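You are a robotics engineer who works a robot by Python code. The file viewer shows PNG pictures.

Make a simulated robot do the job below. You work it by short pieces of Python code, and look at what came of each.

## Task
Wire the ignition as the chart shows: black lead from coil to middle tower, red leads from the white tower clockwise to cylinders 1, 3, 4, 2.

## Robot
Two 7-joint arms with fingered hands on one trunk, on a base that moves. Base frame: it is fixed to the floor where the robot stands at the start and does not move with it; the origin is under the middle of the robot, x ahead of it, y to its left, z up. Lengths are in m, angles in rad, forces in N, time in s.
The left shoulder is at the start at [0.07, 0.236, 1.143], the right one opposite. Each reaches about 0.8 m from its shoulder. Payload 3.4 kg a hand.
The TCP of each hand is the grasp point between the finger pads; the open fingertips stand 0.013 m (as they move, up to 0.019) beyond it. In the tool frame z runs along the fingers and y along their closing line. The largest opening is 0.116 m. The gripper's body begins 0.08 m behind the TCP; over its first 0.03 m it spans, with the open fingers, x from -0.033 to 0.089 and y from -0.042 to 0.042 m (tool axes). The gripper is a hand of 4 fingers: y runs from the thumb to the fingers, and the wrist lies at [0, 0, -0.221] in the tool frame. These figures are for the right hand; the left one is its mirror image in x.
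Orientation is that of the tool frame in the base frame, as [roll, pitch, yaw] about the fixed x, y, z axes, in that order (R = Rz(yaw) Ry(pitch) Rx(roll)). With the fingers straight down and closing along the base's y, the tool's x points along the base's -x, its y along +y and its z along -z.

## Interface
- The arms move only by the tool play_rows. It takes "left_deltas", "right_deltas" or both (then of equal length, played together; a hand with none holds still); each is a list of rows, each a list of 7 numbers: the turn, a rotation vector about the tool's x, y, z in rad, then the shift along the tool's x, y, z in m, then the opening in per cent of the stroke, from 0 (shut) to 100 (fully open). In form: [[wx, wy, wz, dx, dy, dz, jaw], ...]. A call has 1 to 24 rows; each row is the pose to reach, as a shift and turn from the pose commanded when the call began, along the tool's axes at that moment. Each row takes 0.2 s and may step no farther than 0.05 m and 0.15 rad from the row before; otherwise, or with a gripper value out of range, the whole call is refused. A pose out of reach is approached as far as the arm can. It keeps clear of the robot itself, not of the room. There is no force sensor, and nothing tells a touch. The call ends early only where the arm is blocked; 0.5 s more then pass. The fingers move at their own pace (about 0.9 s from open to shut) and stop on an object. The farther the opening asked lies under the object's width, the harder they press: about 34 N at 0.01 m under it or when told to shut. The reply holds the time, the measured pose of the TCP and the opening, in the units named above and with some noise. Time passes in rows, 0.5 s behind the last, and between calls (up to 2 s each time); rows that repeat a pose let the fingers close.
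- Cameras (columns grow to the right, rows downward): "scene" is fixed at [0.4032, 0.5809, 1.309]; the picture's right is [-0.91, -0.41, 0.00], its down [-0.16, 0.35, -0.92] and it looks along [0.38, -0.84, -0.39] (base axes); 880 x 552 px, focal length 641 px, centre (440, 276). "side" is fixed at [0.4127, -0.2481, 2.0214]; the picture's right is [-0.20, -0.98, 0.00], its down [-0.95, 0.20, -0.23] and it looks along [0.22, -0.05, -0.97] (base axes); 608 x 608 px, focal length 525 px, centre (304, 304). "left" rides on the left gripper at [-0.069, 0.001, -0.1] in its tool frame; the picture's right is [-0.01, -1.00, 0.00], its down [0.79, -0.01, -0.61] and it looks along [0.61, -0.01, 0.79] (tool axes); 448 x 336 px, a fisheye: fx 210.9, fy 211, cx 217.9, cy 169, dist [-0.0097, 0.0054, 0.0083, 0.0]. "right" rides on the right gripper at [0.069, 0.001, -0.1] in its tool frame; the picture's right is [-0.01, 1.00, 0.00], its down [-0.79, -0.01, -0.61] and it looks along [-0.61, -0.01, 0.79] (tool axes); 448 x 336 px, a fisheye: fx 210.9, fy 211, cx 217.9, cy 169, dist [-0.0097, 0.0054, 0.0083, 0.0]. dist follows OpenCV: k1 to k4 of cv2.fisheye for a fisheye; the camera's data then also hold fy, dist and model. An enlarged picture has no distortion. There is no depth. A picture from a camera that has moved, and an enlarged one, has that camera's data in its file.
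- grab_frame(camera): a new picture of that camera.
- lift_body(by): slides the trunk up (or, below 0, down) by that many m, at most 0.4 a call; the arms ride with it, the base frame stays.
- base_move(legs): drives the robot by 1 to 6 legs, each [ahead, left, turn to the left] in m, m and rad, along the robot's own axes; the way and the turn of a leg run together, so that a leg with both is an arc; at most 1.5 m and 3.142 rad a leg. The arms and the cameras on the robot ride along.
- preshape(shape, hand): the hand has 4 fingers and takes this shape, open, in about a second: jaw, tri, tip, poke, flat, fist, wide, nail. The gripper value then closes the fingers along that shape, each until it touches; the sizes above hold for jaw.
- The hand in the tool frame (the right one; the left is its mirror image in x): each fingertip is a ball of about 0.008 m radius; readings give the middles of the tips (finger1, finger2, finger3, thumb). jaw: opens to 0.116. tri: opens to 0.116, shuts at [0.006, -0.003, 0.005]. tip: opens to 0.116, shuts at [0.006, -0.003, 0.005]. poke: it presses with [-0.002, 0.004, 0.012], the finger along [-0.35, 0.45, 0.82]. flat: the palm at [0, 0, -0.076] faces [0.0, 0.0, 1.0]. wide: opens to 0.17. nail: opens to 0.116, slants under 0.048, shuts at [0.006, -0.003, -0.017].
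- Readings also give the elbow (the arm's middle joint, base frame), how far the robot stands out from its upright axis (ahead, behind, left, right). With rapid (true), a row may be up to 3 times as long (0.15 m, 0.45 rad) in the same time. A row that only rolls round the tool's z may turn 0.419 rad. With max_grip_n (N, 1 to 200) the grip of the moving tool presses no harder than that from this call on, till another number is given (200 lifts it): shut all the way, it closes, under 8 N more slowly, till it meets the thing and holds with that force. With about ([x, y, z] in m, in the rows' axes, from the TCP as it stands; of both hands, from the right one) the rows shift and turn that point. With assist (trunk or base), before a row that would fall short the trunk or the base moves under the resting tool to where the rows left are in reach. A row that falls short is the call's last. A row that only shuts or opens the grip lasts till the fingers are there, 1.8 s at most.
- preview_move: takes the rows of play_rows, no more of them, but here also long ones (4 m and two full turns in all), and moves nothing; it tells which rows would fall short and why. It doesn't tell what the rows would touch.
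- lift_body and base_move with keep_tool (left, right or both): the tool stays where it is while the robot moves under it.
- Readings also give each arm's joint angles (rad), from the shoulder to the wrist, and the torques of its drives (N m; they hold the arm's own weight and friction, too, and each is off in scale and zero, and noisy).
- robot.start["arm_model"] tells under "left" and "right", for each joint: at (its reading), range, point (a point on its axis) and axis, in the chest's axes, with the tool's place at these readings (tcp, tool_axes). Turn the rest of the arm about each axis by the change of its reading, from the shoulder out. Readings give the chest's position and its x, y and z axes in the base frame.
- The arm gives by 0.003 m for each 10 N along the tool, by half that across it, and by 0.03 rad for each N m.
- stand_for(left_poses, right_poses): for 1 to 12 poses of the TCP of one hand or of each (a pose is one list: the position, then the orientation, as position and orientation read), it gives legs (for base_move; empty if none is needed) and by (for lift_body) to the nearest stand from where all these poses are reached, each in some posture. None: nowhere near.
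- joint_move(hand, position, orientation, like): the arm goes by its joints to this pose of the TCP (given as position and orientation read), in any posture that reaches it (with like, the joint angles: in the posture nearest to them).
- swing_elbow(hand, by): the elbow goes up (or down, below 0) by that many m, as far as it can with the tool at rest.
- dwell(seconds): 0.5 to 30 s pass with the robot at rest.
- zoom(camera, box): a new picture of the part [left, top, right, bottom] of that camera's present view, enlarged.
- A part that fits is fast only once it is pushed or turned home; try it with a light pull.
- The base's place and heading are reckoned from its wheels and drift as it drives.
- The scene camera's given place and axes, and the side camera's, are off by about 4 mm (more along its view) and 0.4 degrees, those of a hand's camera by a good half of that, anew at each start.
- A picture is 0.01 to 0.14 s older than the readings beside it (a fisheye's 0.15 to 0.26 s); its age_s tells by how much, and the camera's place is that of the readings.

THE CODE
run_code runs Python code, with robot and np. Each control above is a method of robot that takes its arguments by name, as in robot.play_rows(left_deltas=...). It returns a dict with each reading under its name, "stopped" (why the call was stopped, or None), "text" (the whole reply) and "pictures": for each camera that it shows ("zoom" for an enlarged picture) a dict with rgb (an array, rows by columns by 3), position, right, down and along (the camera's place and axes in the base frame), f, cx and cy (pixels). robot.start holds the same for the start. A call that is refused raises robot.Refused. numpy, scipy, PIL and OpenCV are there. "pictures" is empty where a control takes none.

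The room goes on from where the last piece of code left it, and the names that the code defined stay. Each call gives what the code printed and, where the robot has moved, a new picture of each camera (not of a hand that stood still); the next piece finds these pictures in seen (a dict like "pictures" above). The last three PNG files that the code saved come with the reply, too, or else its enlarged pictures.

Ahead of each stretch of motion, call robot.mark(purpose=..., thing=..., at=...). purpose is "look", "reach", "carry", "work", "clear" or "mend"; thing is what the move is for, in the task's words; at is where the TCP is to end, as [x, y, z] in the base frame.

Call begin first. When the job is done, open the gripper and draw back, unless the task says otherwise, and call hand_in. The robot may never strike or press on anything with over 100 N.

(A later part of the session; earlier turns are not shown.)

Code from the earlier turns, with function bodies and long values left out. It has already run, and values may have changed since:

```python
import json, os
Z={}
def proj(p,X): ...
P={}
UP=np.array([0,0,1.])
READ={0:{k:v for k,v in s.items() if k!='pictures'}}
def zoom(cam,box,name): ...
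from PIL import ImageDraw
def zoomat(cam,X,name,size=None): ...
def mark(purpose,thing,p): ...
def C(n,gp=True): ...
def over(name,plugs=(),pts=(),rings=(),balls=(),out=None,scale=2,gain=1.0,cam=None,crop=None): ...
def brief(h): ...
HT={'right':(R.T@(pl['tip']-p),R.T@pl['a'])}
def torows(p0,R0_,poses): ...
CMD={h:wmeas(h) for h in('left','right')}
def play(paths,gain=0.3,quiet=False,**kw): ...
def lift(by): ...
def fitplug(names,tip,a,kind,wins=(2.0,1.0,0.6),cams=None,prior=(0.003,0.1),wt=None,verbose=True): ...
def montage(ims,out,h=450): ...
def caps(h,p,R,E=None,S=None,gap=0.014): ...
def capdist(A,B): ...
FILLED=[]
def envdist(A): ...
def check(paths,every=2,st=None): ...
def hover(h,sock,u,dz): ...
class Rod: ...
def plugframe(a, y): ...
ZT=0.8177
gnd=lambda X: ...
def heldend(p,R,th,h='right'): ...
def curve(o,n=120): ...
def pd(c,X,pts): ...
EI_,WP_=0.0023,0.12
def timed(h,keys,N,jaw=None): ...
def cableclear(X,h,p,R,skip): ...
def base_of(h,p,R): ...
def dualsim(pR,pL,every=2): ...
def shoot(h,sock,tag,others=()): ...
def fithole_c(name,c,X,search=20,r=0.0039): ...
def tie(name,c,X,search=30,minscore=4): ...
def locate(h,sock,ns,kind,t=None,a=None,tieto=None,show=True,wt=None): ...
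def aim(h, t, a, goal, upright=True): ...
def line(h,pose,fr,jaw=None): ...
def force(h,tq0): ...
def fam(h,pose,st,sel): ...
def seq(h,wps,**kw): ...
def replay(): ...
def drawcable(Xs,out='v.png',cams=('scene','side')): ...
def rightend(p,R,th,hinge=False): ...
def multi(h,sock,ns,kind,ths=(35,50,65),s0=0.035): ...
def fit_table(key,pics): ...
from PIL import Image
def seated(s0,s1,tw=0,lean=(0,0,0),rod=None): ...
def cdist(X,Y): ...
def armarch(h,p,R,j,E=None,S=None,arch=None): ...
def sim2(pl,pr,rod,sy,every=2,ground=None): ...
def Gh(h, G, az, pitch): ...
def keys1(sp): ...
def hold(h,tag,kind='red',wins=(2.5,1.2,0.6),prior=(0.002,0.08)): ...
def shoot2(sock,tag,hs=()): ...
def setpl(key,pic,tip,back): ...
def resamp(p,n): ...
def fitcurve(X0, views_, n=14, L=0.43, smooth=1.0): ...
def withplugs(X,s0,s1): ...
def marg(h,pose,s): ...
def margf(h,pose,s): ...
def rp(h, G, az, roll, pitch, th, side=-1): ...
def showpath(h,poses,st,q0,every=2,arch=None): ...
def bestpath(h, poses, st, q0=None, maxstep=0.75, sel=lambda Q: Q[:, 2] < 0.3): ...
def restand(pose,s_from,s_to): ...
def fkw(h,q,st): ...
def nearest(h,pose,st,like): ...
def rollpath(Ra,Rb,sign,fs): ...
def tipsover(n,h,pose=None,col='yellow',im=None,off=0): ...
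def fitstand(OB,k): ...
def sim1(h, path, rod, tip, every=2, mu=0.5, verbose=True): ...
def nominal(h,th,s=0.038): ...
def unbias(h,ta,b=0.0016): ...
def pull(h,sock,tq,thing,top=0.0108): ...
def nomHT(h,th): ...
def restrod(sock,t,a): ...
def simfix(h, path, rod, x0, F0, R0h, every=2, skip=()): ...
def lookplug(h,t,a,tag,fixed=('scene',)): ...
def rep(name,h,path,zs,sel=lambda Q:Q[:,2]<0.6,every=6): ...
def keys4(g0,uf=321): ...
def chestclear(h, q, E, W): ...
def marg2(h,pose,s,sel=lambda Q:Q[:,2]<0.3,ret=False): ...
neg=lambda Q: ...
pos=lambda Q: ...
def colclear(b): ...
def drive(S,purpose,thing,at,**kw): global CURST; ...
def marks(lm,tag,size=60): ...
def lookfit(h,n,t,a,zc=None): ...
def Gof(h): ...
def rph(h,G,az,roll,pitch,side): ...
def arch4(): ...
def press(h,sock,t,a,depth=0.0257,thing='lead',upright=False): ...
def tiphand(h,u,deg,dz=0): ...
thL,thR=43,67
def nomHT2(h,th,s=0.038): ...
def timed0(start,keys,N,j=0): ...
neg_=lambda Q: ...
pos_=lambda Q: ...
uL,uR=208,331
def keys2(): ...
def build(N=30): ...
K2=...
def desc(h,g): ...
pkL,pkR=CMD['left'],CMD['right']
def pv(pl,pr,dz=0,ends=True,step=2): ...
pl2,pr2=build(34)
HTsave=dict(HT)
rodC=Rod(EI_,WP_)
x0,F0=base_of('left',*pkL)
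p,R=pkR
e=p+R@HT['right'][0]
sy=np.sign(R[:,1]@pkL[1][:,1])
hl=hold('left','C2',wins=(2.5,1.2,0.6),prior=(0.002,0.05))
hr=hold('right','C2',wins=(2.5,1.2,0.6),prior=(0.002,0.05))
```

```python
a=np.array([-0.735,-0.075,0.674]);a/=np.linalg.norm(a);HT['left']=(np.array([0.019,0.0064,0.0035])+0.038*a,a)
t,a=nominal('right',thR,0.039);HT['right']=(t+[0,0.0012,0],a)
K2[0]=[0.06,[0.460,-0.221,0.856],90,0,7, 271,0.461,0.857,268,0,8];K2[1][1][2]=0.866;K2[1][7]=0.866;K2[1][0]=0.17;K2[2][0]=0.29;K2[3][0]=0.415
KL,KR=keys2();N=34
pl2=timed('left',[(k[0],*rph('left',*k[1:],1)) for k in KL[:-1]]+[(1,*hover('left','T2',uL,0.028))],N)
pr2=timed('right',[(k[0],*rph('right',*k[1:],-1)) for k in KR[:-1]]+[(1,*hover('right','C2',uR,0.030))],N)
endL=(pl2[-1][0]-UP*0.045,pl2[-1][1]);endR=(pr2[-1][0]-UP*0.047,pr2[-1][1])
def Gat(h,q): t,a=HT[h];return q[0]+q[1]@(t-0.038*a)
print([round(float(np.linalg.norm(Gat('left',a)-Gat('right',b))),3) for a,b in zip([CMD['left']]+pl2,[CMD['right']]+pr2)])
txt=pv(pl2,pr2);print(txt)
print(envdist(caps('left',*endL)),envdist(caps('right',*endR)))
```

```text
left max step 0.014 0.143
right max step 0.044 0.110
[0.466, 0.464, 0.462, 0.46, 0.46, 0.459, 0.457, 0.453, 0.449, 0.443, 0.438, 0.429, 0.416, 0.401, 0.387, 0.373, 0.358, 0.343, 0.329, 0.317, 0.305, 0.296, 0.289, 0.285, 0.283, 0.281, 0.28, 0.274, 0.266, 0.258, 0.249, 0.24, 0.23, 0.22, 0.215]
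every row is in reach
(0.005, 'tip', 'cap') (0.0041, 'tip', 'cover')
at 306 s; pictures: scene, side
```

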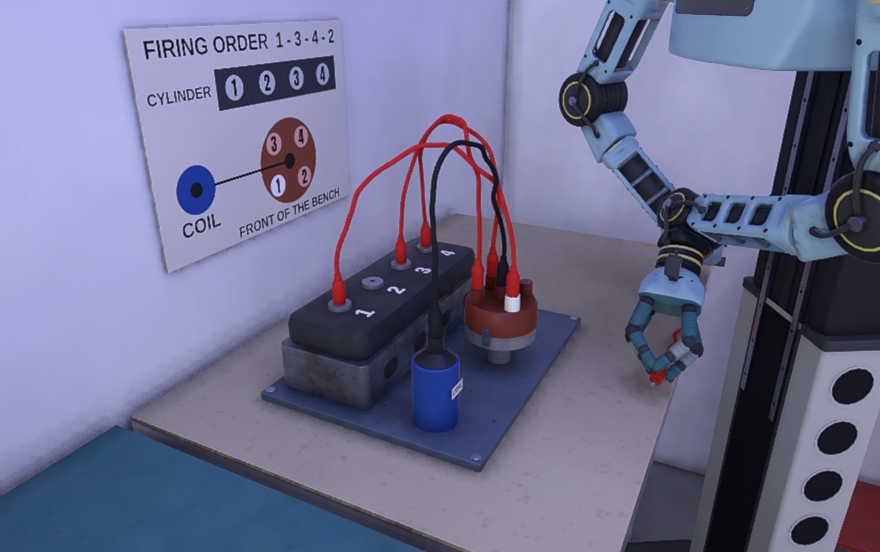

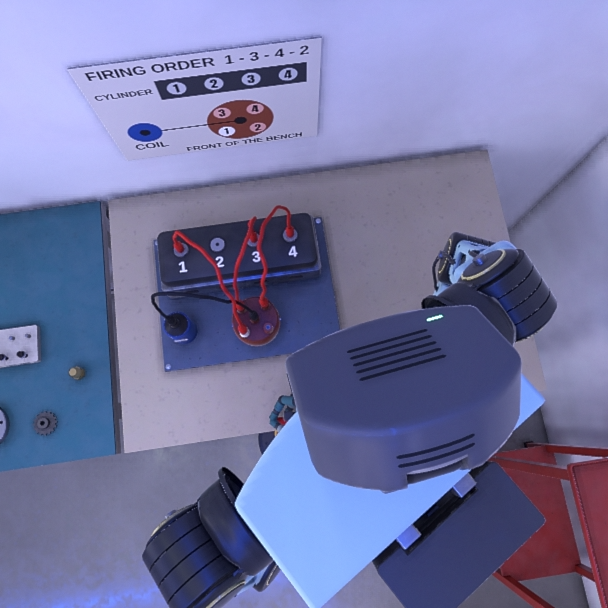

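```python
mark('carry','red lead for cylinder 2',pr2[-1][0])
r=play({'left':pl2[:18],'right':pr2[:18]},gain=0)
hl=hold('left','C3',wins=(2,1.2,0.6),prior=(0.002,0.06));hr=hold('right','C3',wins=(2,1.2,0.6),prior=(0.002,0.06))
```

```text
err [-0.0011 -0.0002  0.0012] [ 0.0003 -0.0015 -0.0011]
left t 311.0 p [ 0.5683 -0.271   0.9661] rpy [-2.883  -0.458  -0.2433] gap 0.0075 q [-0.588  0.038 -0.972  2.053 -0.785 -1.246 -1.349] tq [-0.61, -3.99, -2.21, 4.8, -0.3, 0.31, -0.04] chest z 1.397
  tips [[-0.0193, 0.0051, 0.0041], [0.0188, 0.0178, 0.0034], [0.0187, -0.0065, -0.0007], [-0.019, -0.004, 0.0019]]
err [-0.0016 -0.0012  0.0013] [-0.0005 -0.0005  0.0043]
right t 311.0 p [ 0.8538 -0.4984  1.0166] rpy [ 3.092  -0.019  -0.7853] gap 0.0025 q [ 1.321  1.37  -1.803  1.934 -1.806  1.201  0.325] tq [8.55, 1.66, 6.99, 1.11, 0.02, 0.07, 0.05] chest z 1.397
  tips [[0.0192, 0.0059, 0.004], [-0.0188, 0.0099, 0.0032], [-0.0194, -0.0161, 0.005], [0.0191, -0.002, 0.0033]]
plug tip [-0.0083  0.0033  0.0333] axis [-0.7568 -0.0909  0.6473] n {'lC3': 81} med 0.33
grip s 0.0227 toward camera -0.0037 lateral 0.0068 theta 40.5
plug tip [-0.0054 -0.0009  0.0436] axis [0.3989 0.0226 0.9167] n {'rC3': 90} med 0.23
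grip s 0.0248 toward camera -0.0029 lateral -0.0018 theta 66.5
at 313 s; pictures: scene, right, left, side, left_v.png, right_v.png
```

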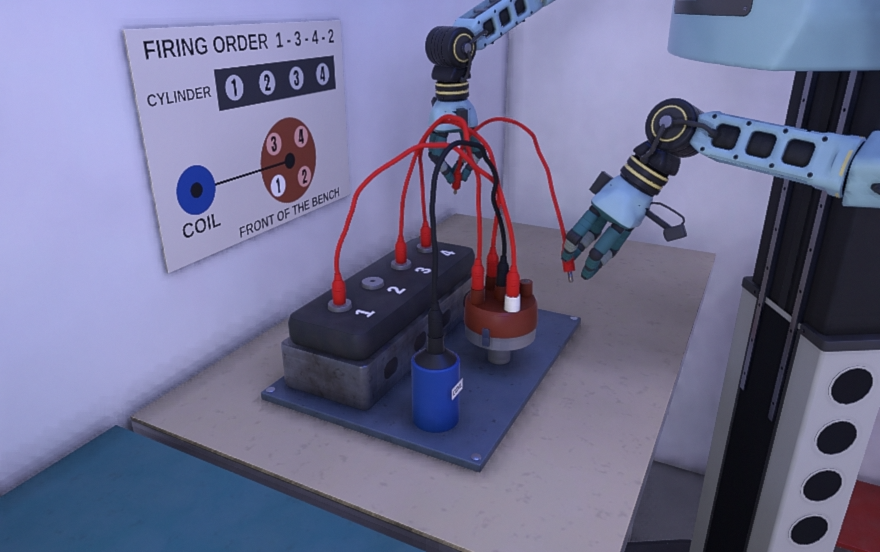

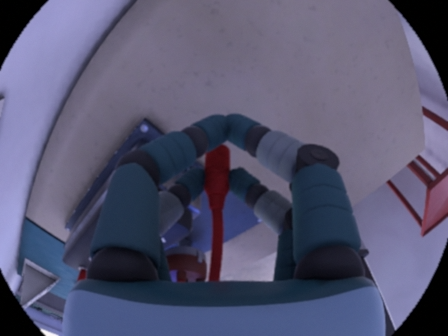

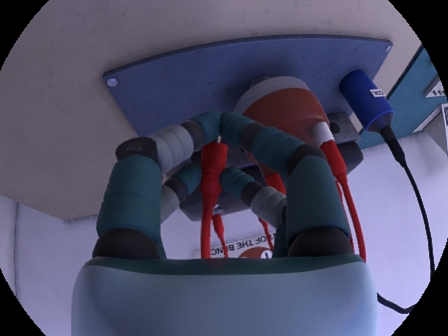

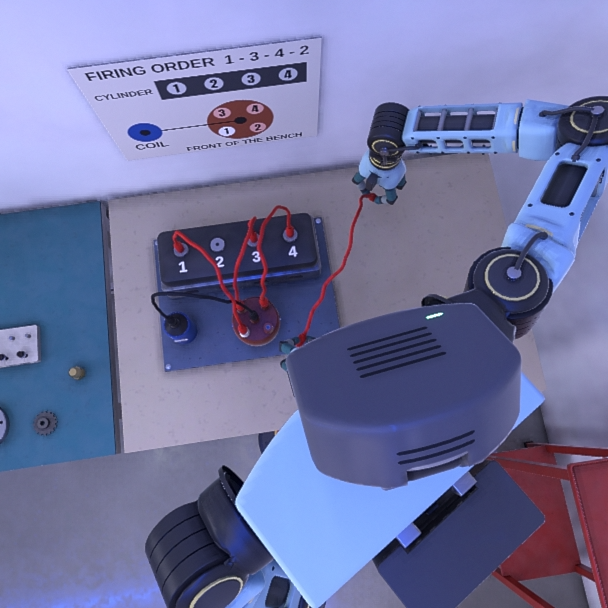

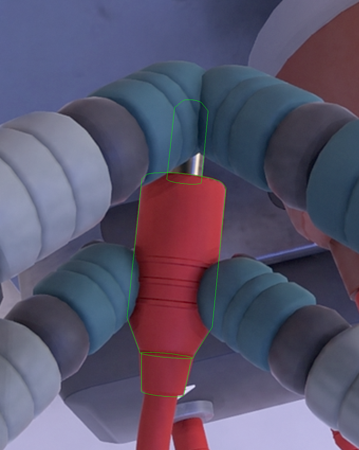

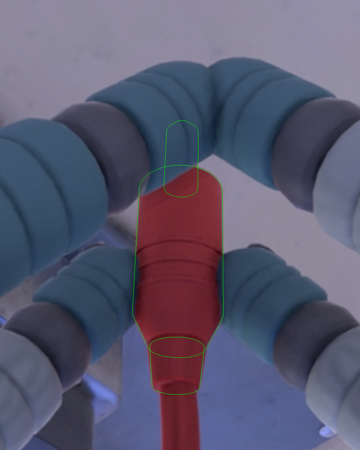

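```python
rodC=Rod(EI_,WP_);x0,F0=base_of('left',*pl2[0][:2]);p,R=pr2[0][:2];e=p+R@HT['right'][0];rodC.init([x0,(x0+e)/2+UP*0.002,e],F0)
import io,contextlib
with contextlib.redirect_stdout(io.StringIO()): oo=sim2(pl2,pr2,rodC,sy,every=1,ground=lambda X:np.full(len(X),ZT))
ims=[]
for cam,box,n in(('scene',[400,80,720,281],'cC3'),('side',[230,160,430,360],'sC3')):
    zoom(cam,box,n);os.remove(n+'.png');im=Image.fromarray(Z[n]['rgb']).copy();d=ImageDraw.Draw(im);d.line([tuple(q) for q in proj(C(n),curve(oo[17]))],fill='lime');ims.append(im)
montage(ims,'v1.png',552)
p,R=CMD['left'];t,a=p+R@HT['left'][0],R@HT['left'][1];zoomat('scene',t-0.03*a,'cC3b');os.remove('cC3b.png');t1,a1=fitplug(['cC3b'],t,a,'red',wins=(3,1.5,0.6),prior=(0.003,0.08));print(t1-t,a1-a)
tipsover('cC3b','left',im=over('cC3b',[(t1,a1)],out='none',scale=1,gain=1.3)).save('v2.png')
```

```text
plug tip [ 0.5762 -0.274   0.9314] axis [-0.3019  0.3385 -0.8912] n {'cC3b': 123} med 0.03
[ 0.0011 -0.006  -0.0035] [0.0092 0.01   0.0006]
at 316 s; pictures: v1.png, v2.png
```

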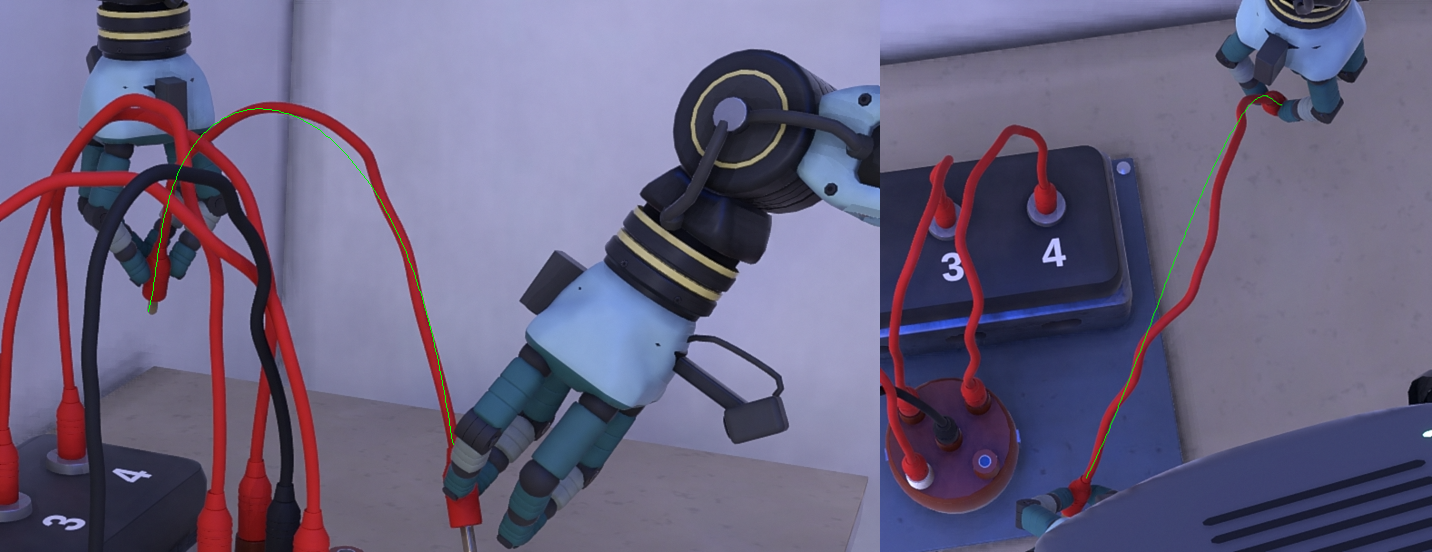

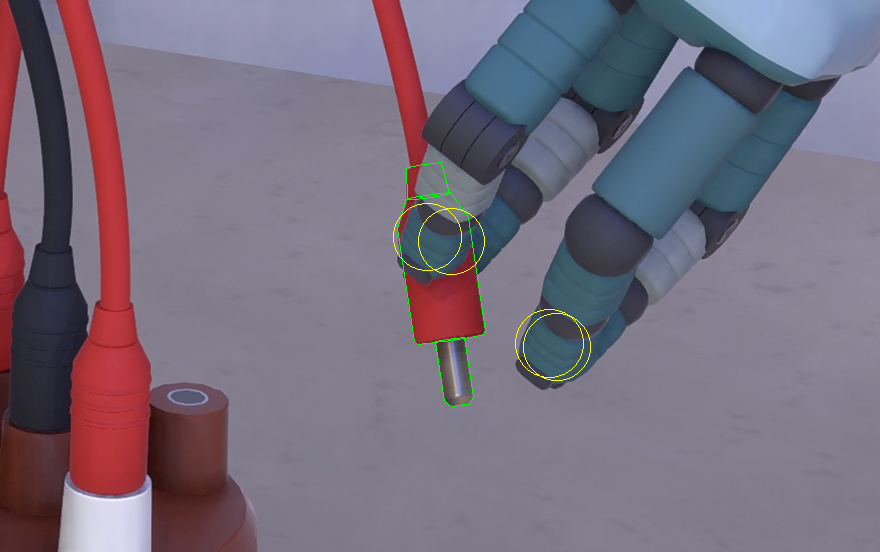

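```python
r=play({'left':pl2[18:]+[pl2[-1]],'right':pr2[18:]+[pr2[-1]]},gain=0.5)
nsT=shoot('left','T2','T20');t2,a2=locate('left','T2',nsT,'red');Image.open('v.png').save('vT.png')
nsC=shoot('right','C2','C20');tc,ac=locate('right','C2',nsC,'red');Image.open('v.png').save('vC.png');os.remove('v.png')
```

```text
err [-0.0009 -0.0006  0.001 ] [0.0005 0.0009 0.0009]
left t 321.7 p [ 0.6104 -0.218   1.0024] rpy [ 3.032  -0.825   0.4887] gap 0.0076 q [-0.616  0.103 -0.892  2.103 -0.983 -0.979 -0.648] tq [-0.87, -2.82, -2.16, 5.13, -0.54, 0.41, -0.02] chest z 1.3987
  tips [[-0.0193, 0.0051, 0.0041], [0.0188, 0.0178, 0.0034], [0.0187, -0.0057, 0.0005], [-0.019, -0.004, 0.0019]]
err [-0.0017  0.0014  0.0004] [ 0.004  -0.0015  0.002 ]
right t 321.7 p [ 0.8441 -0.1518  1.0078] rpy [-3.137   0.402  -0.5023] gap 0.0025 q [ 1.23   0.265 -1.599  0.86  -1.33   1.271 -0.082] tq [17.65, -0.61, 6.09, 0.89, 0.23, 0.03, -0.02] chest z 1.3987
  tips [[0.0192, 0.0059, 0.004], [-0.0188, 0.0099, 0.0032], [-0.0194, -0.0161, 0.005], [0.0191, -0.002, 0.0033]]
lT20 hole score 8.4 shift [-0.0016  0.0018 -0.0017]
plug tip [ 0.6258 -0.2138  0.9741] axis [-0.007   0.0229 -0.9997] n {'cT20': 124, 'sT20': 55, 'lT20': 48} med 0.73
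tip - hole (mm) [-1.8  2.6 26.6] tilt deg [-0.4  1.3]
rC20 hole score 7.8 shift [ 0.0005  0.0004 -0.0002]
plug tip [ 0.8276 -0.141   0.9698] axis [-0.0091 -0.0197 -0.9998] n {'cC20': 122, 'sC20': 48, 'rC20': 53} med 0.41
tip - hole (mm) [-2.3  1.2 28.1] tilt deg [-0.5 -1.1]
at 325 s; pictures: scene, right, left, side, vT.png, vC.png
```

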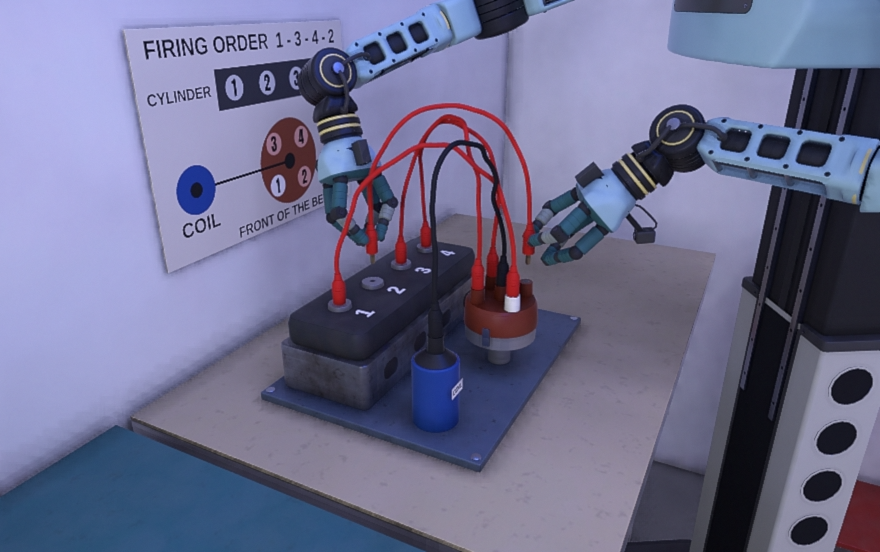

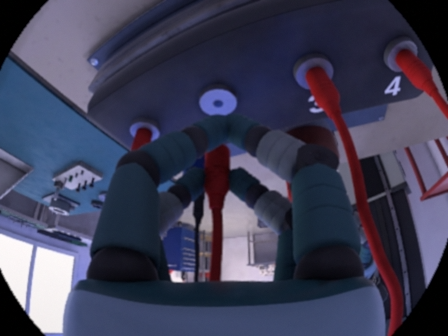

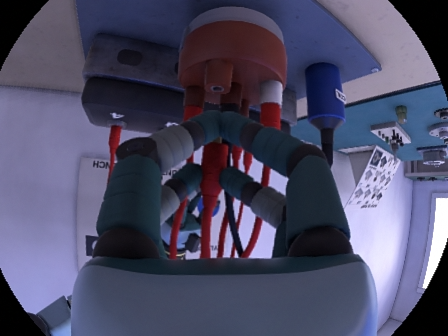

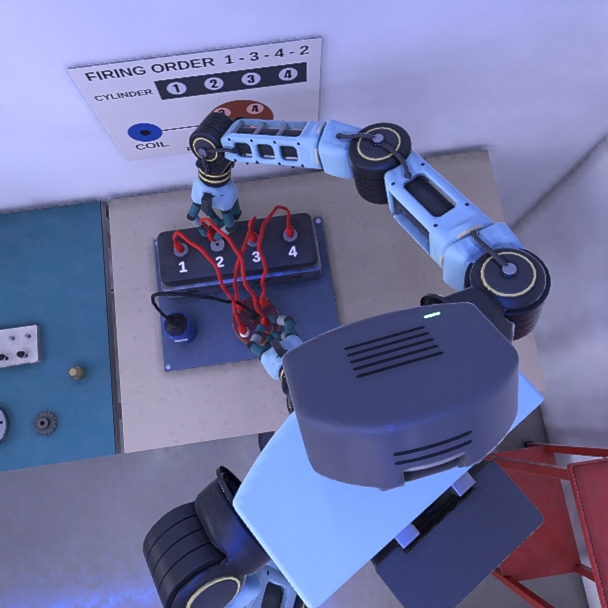

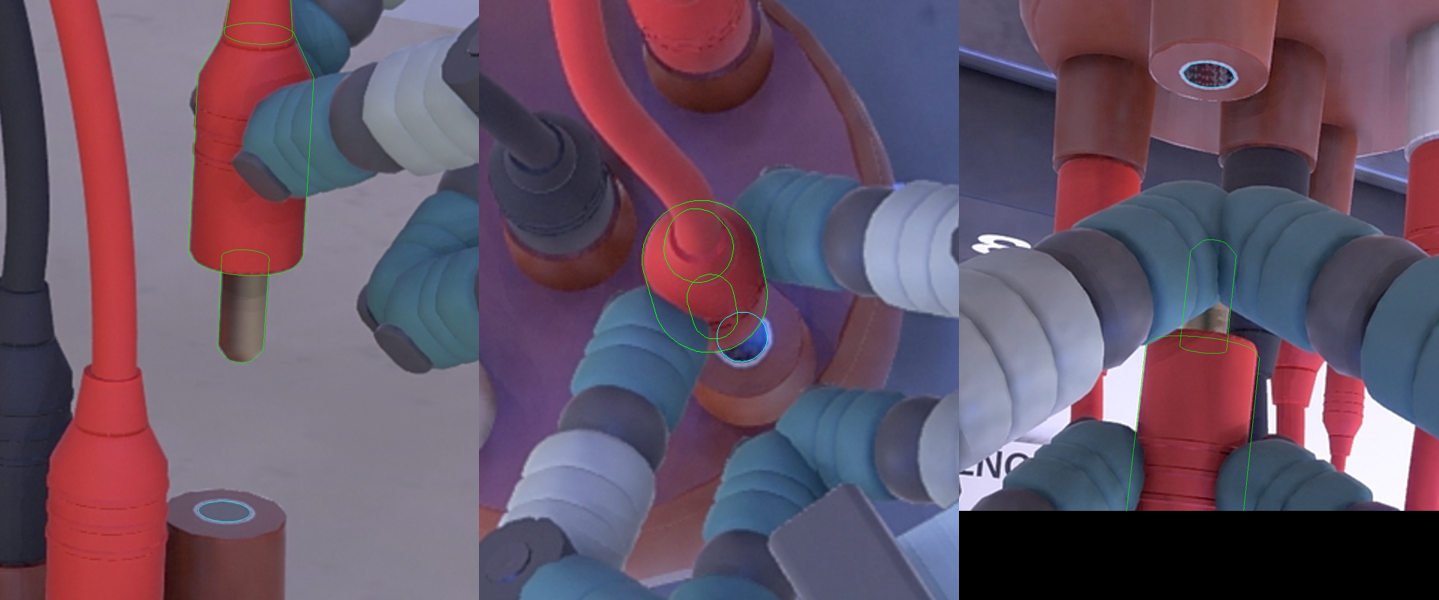

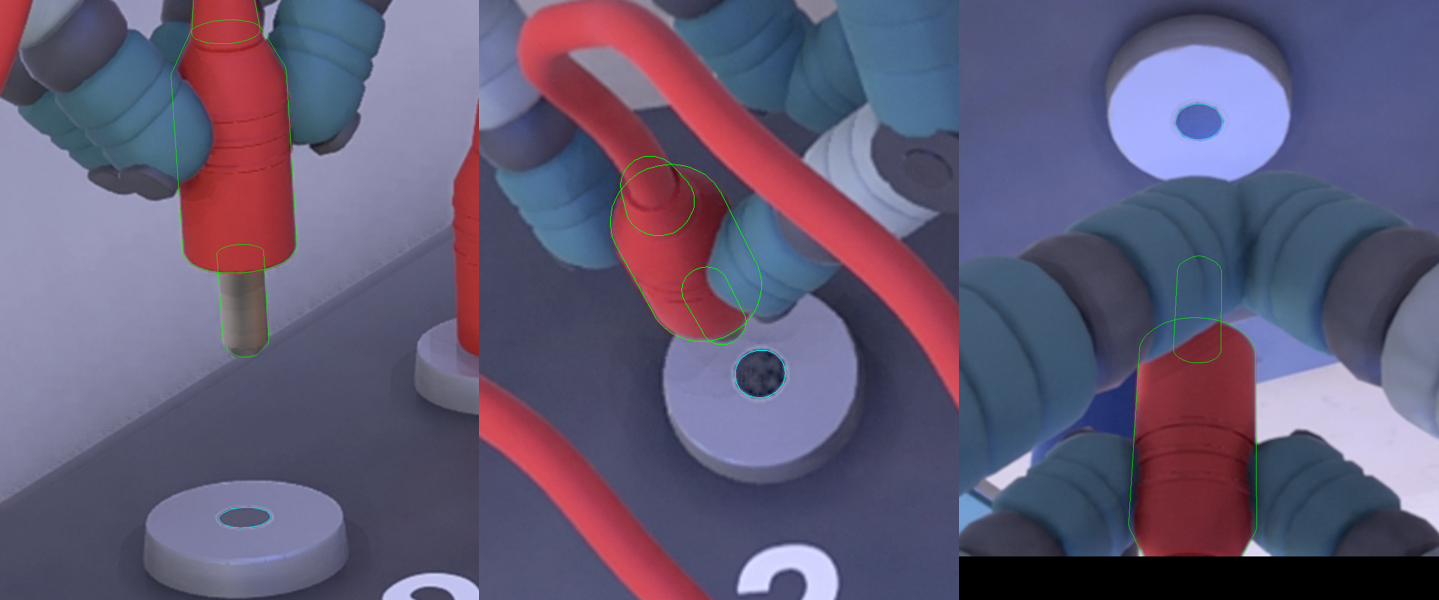

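```python
gT=aim('left',t2,a2,P['T2']+UP*0.003);gC=aim('right',tc,ac,P['C2']+UP*0.003)
print([np.degrees(np.arctan2(HT[h][1][2],abs(HT[h][1][0]))).round(1) for h in('left','right')],envdist(caps('left',gT[0]-UP*0.02,gT[1])),envdist(caps('right',gC[0]-UP*0.02,gC[1])))
fr=[.3,.7,1,1];pa={'left':line('left',gT,fr),'right':line('right',gC,fr)}
txt=robot.preview_move(**{h+'_deltas':torows(*CMD[h],v+[(v[-1][0]-UP*0.029,v[-1][1],0)]) for h,v in pa.items()})['text'];print(txt[:300])
if 'every row is in reach' in txt:
    mark('carry','red lead for cylinder 2',gT[0]);r=play(pa,gain=0)
    nsT=shoot2('T2','T21');t2,a2=locate('left','T2',nsT,'red');Image.open('v.png').save('vT.png')
    nsC=shoot2('C2','C21');tc,ac=locate('right','C2',nsC,'red');Image.open('v.png').save('vC.png');os.remove('v.png')
```

```text
[np.float64(42.7), np.float64(66.9)] (0.0063, 'tip', 'T2') (0.006, 'tip', 'cover')
every row is in reach
left fingertips at the last pose, as now bent (base frame): [[0.607, -0.231, 0.934], [0.634, -0.229, 0.963], [0.622, -0.209, 0.964], [0.601, -0.223, 0.935]]
right fingertips at the last pose, as now bent (base frame): [[0.857, -0.166, 0.942], [0.824, -0.153, 0.957], [0.836, -0.
err [-0.0013 -0.0005  0.0007] [ 0.0025 -0.0015 -0.0017]
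left t 328.6 p [ 0.6111 -0.2202  0.979 ] rpy [ 2.999  -0.823   0.5107] gap 0.0076 q [-0.6    0.106 -0.871  2.03  -0.983 -0.92  -0.578] tq [-0.24, -3.15, -2.06, 5.9, -0.38, 0.31, -0.07] chest z 1.3987
  tips [[-0.0193, 0.0051, 0.0041], [0.0188, 0.0178, 0.0034], [0.0192, -0.0059, -0.0009], [-0.019, -0.004, 0.0019]]
err [-0.0014 -0.0009  0.0007] [-0.0044 -0.0001  0.0044]
right t 328.6 p [ 0.8456 -0.1553  0.9831] rpy [-3.12    0.401  -0.4923] gap 0.0025 q [ 1.185  0.239 -1.6    0.791 -1.335  1.229 -0.141] tq [18.61, -0.17, 5.6, 1.29, 0.23, 0.01, 0.07] chest z 1.3987
  tips [[0.0192, 0.0059, 0.004], [-0.0188, 0.0099, 0.0032], [-0.0194, -0.0161, 0.005], [0.0191, -0.002, 0.0033]]
plug tip [ 0.6276 -0.2168  0.9512] axis [ 0.0018 -0.001  -1.    ] n {'cT21': 117, 'sT21': 54} med 0.47
tip - hole (mm) [-0.1 -0.4  3.7] tilt deg [ 0.1 -0.1]
plug tip [ 0.8301 -0.1437  0.9446] axis [ 0.0084 -0.0184 -0.9998] n {'cC21': 120, 'sC21': 31} med 0.38
tip - hole (mm) [ 0.2 -1.5  2.9] tilt deg [ 0.5 -1.1]
at 332 s; pictures: scene, right, left, side, vT.png, vC.png
```

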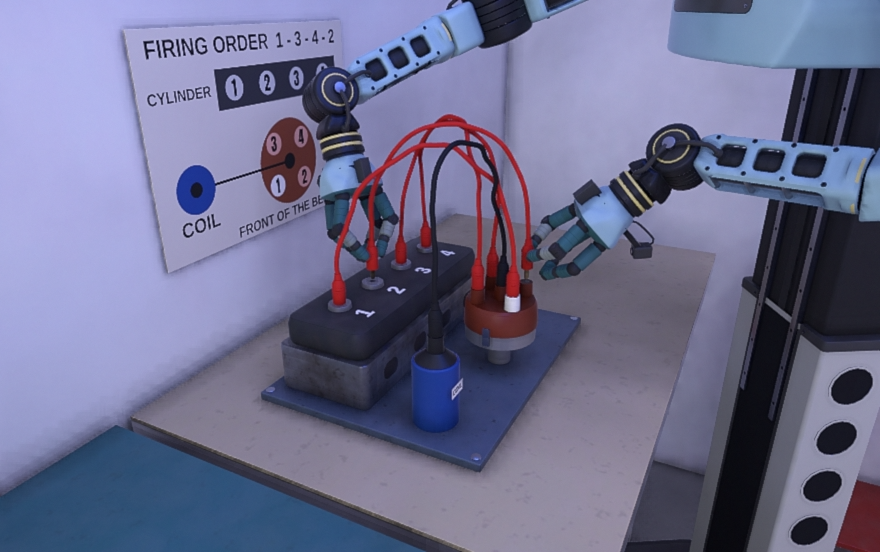

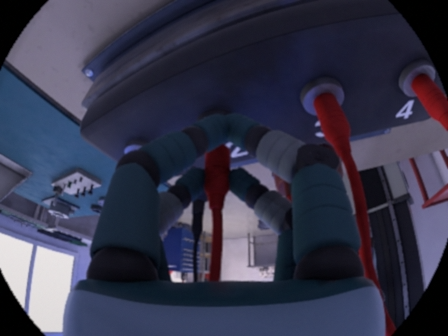

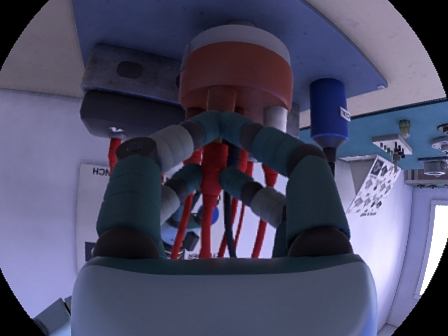

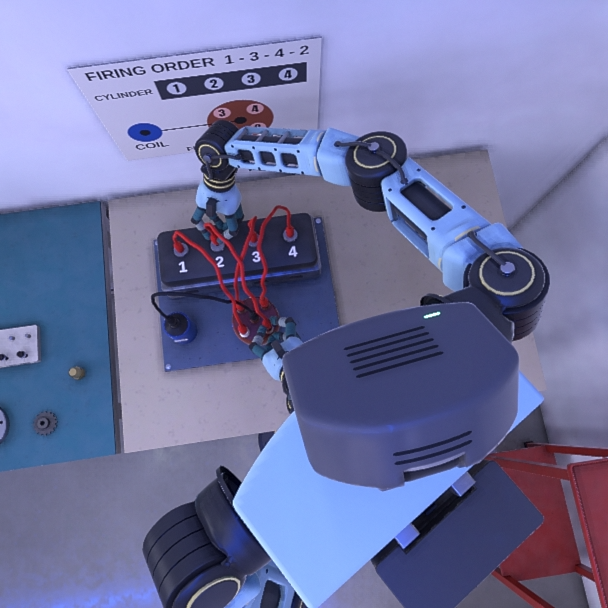

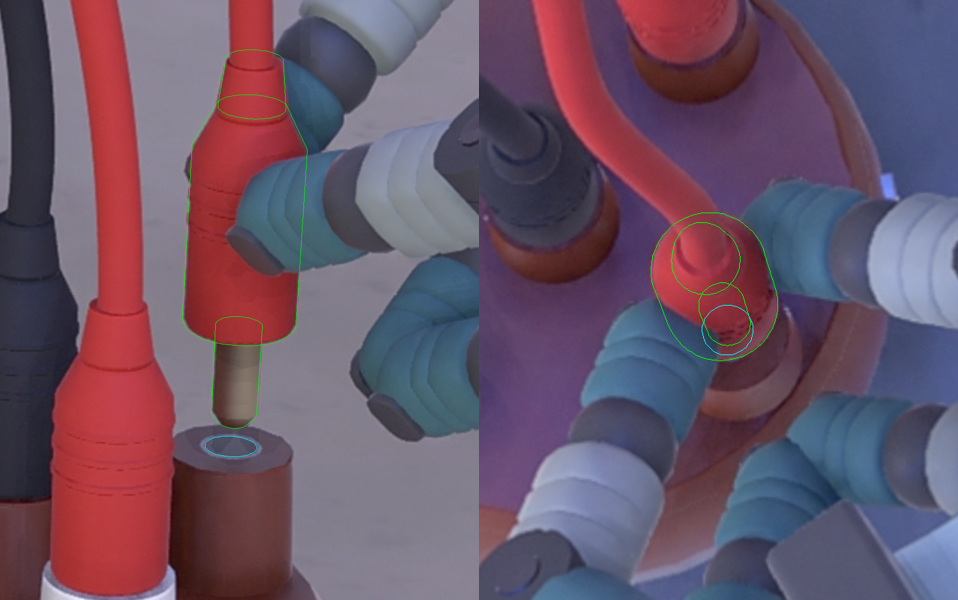

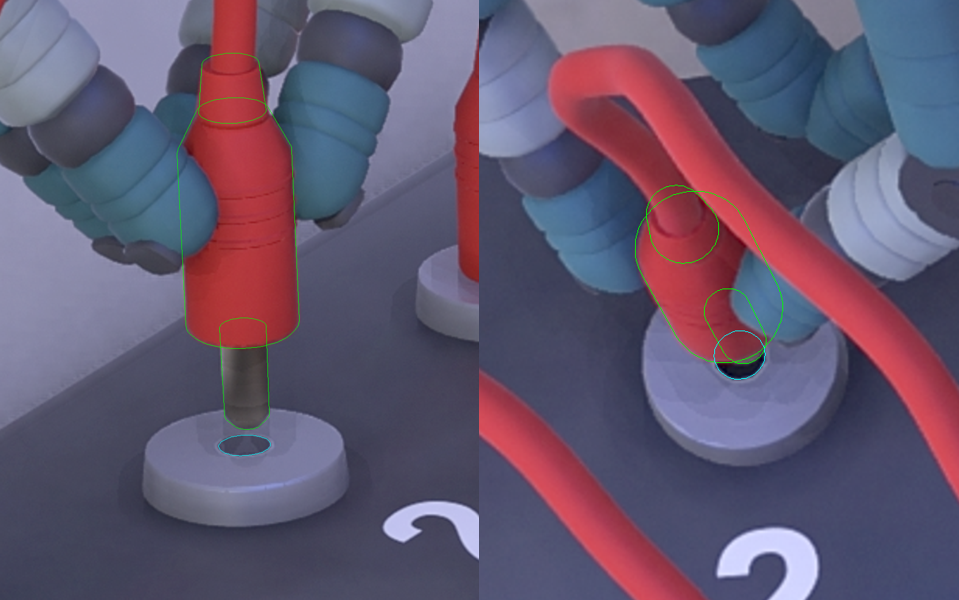

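```python
tqL=press('left','T2',t2,a2,thing='red lead into the fourth tower clockwise')
nsT=shoot2('T2','T22');t_,a_=locate('left','T2',nsT,'red',t=P['T2']-UP*0.016,a=-UP);Image.open('v.png').save('vT.png')
nsC=shoot('right','C2','C22');print(nsC);tc,ac=locate('right','C2',nsC[:2],'red',t=tc+[0,0.0005,0],a=ac);Image.open('v.png').save('vC.png');os.remove('v.png')
```

```text
err [-0.0013 -0.0014  0.009 ] [ 0.0033 -0.0206  0.0007]
left t 333.6 p [ 0.6111 -0.2206  0.9579] rpy [ 2.986  -0.84    0.5227] gap 0.0081 q [-0.579  0.11  -0.85   1.946 -1.014 -0.855 -0.497] tq [-4.43, 0.82, 0.56, -2.81, 1.58, -1.67, -0.03] chest z 1.4
  tips [[-0.0193, 0.0051, 0.0041], [0.0188, 0.0178, 0.0034], [0.0192, -0.0059, -0.0009], [-0.019, -0.004, 0.0019]]
force on hand [-2.1037  0.9955 22.3888]
plug tip [ 0.6276 -0.2165  0.9306] axis [-0.0006 -0.0021 -1.    ] n {'cT22': 69, 'sT22': 53} med 0.33
tip - hole (mm) [  0.   -0.1 -16.9] tilt deg [-0.  -0.1]
['cC22', 'sC22', 'rC22']
plug tip [ 0.829  -0.1443  0.9454] axis [ 0.0107 -0.0188 -0.9998] n {'cC22': 119, 'sC22': 46} med 0.29
tip - hole (mm) [-0.9 -2.1  3.7] tilt deg [ 0.6 -1.1]
at 337 s; pictures: scene, left, side, vT.png, vC.png
```

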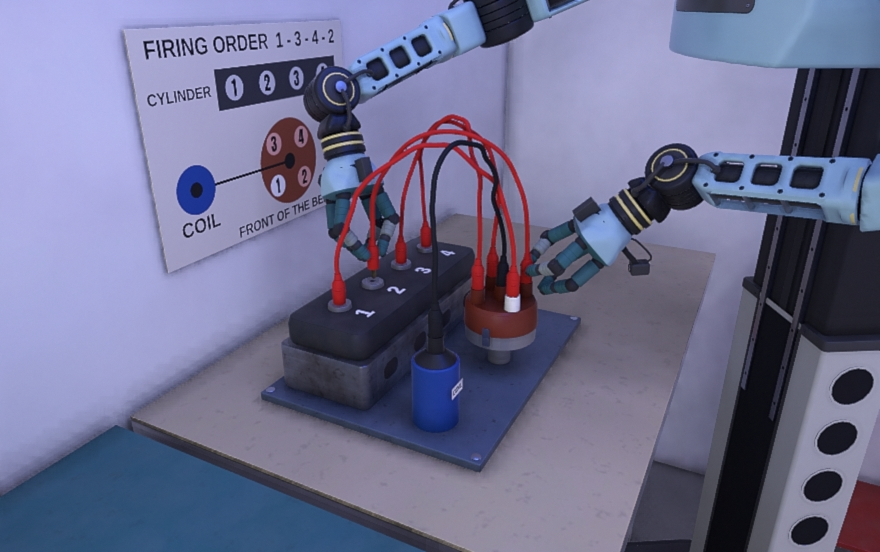

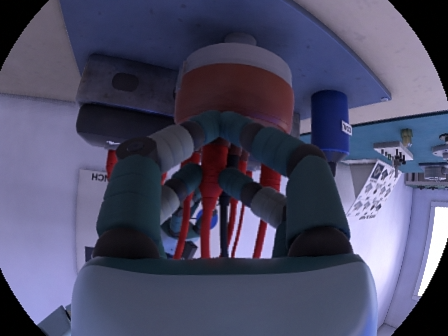

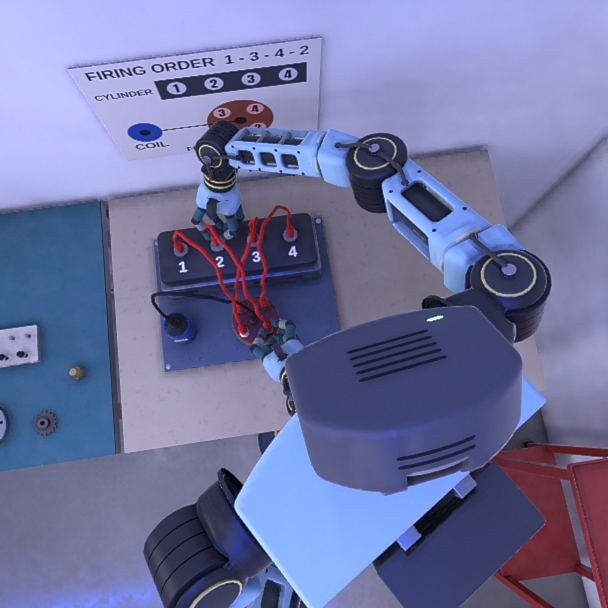

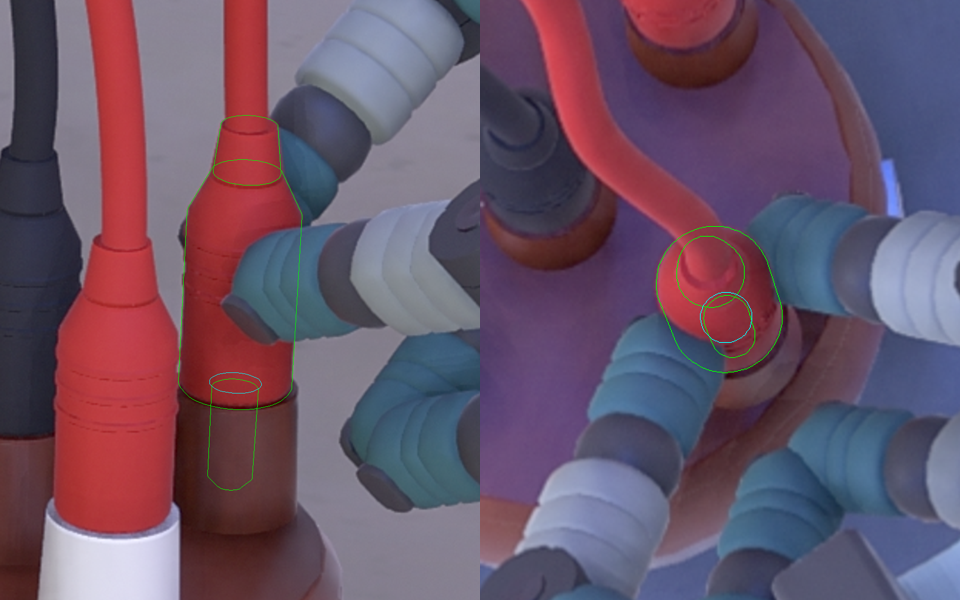

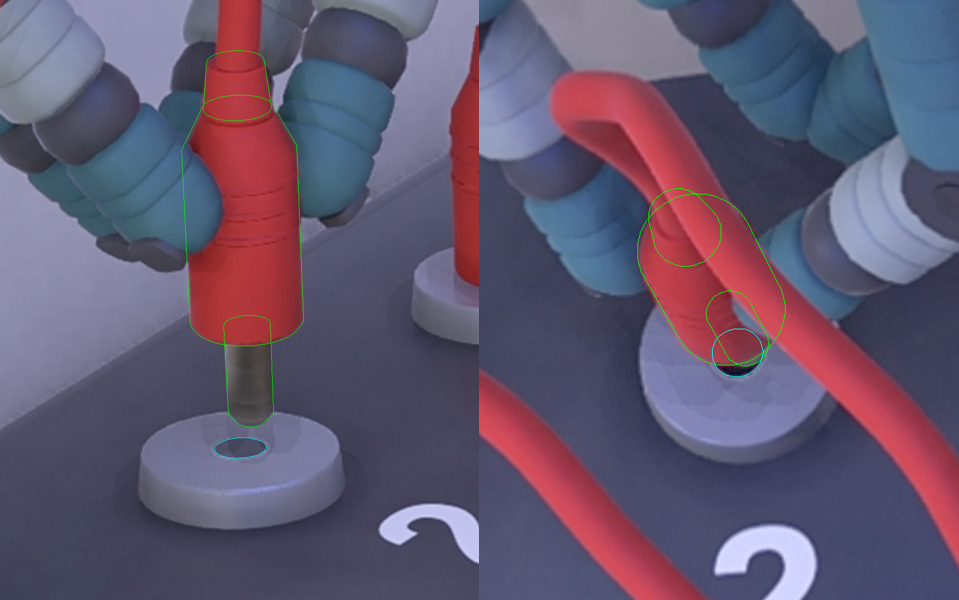

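```python
FILLED.append('T2')
tqR=press('right','C2',tc,ac,thing='red lead into cylinder 2',upright=True)
nsC=shoot2('C2','C23');t_,a_=locate('right','C2',nsC,'red',t=P['C2']-UP*0.016,a=-UP)
```

```text
err [-0.0025 -0.0006  0.0092] [0.0116 0.0058 0.0043]
right t 339.2 p [ 0.8458 -0.1536  0.9618] rpy [-3.095   0.432  -0.4823] gap 0.0028 q [ 1.133  0.155 -1.571  0.6   -1.304  1.22  -0.279] tq [7.28, 0.49, -0.8, -0.5, -1.14, -0.68, 0.14] chest z 1.3985
  tips [[0.0192, 0.0059, 0.004], [-0.0188, 0.0105, 0.0032], [-0.0192, -0.0161, 0.0033], [0.0191, -0.002, 0.0033]]
force on hand [-0.4745 -1.1871 24.5743]
plug tip [ 0.8301 -0.1426  0.9252] axis [ 0.0049 -0.0107 -0.9999] n {'cC23': 84, 'sC23': 47} med 0.36
tip - hole (mm) [  0.2  -0.4 -16.5] tilt deg [ 0.3 -0.6]
at 340 s; pictures: scene, right, side, v.png
```

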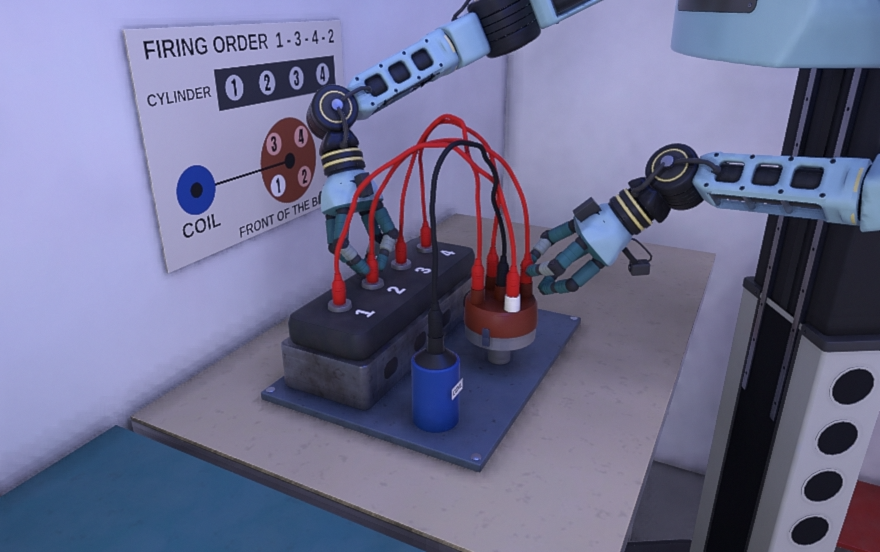

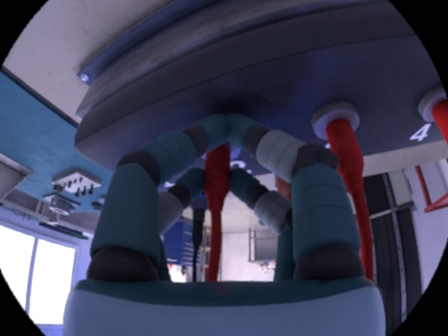

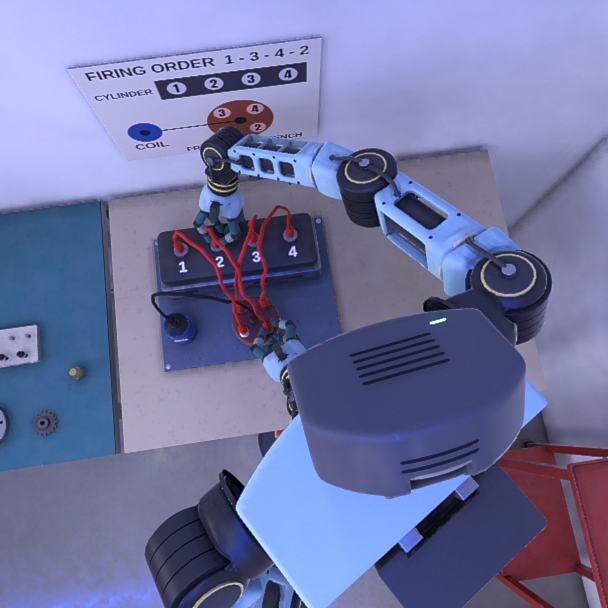

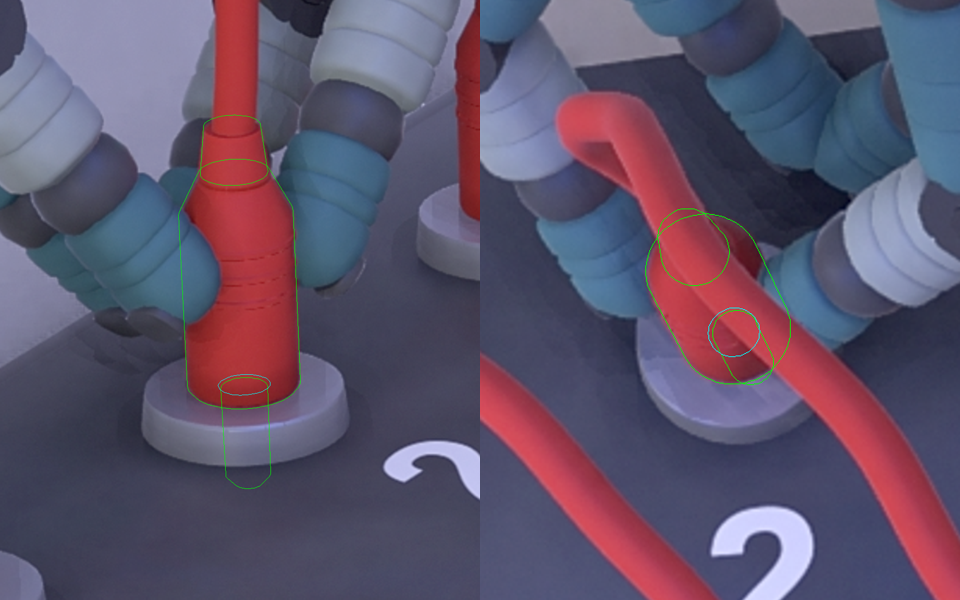

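```python
FILLED.append('C2')
mark('work','red lead to cylinder 2 (light pull)',CMD['right'][0]+UP*0.0115)
r=play({'left':[(CMD['left'][0]+UP*z,CMD['left'][1],0) for z in(0.005,0.0095,0.0117)],'right':[(CMD['right'][0]+UP*z,CMD['right'][1],0) for z in(0.005,0.0095,0.0115)]},gain=0,quiet=True)
print(force('left',tqL).round(1),force('right',tqR).round(1))
ns=shoot2('T2','T2p');locate('left','T2',ns,'red',t=P['T2']-UP*0.016,a=-UP);Image.open('v.png').save('vT.png')
ns=shoot2('C2','C2p');locate('right','C2',ns,'red',t=P['C2']-UP*0.016,a=-UP);Image.open('v.png').save('vC.png');os.remove('v.png')
zoom('scene',[310,90,590,266],'cA2')
```

```text
err [-0.0015 -0.0001 -0.0009] [ 0.0011  0.0023 -0.003 ]
err [-0.0028 -0.0006  0.0002] [ 0.0021 -0.0005  0.0058]
[-3.  -2.1 -6.3] [-3.7  1.3 -3.2]
plug tip [ 0.6275 -0.2162  0.9308] axis [-0.005  -0.0104 -0.9999] n {'cT2p': 69, 'sT2p': 49} med 0.39
tip - hole (mm) [ -0.1   0.2 -16.7] tilt deg [-0.3 -0.6]
plug tip [ 0.8301 -0.1426  0.9252] axis [-0.0053 -0.0082 -1.    ] n {'cC2p': 86, 'sC2p': 45} med 0.34
tip - hole (mm) [  0.2  -0.3 -16.5] tilt deg [-0.3 -0.5]
at 346 s; pictures: scene, side, vT.png, vC.png, cA2.png
```

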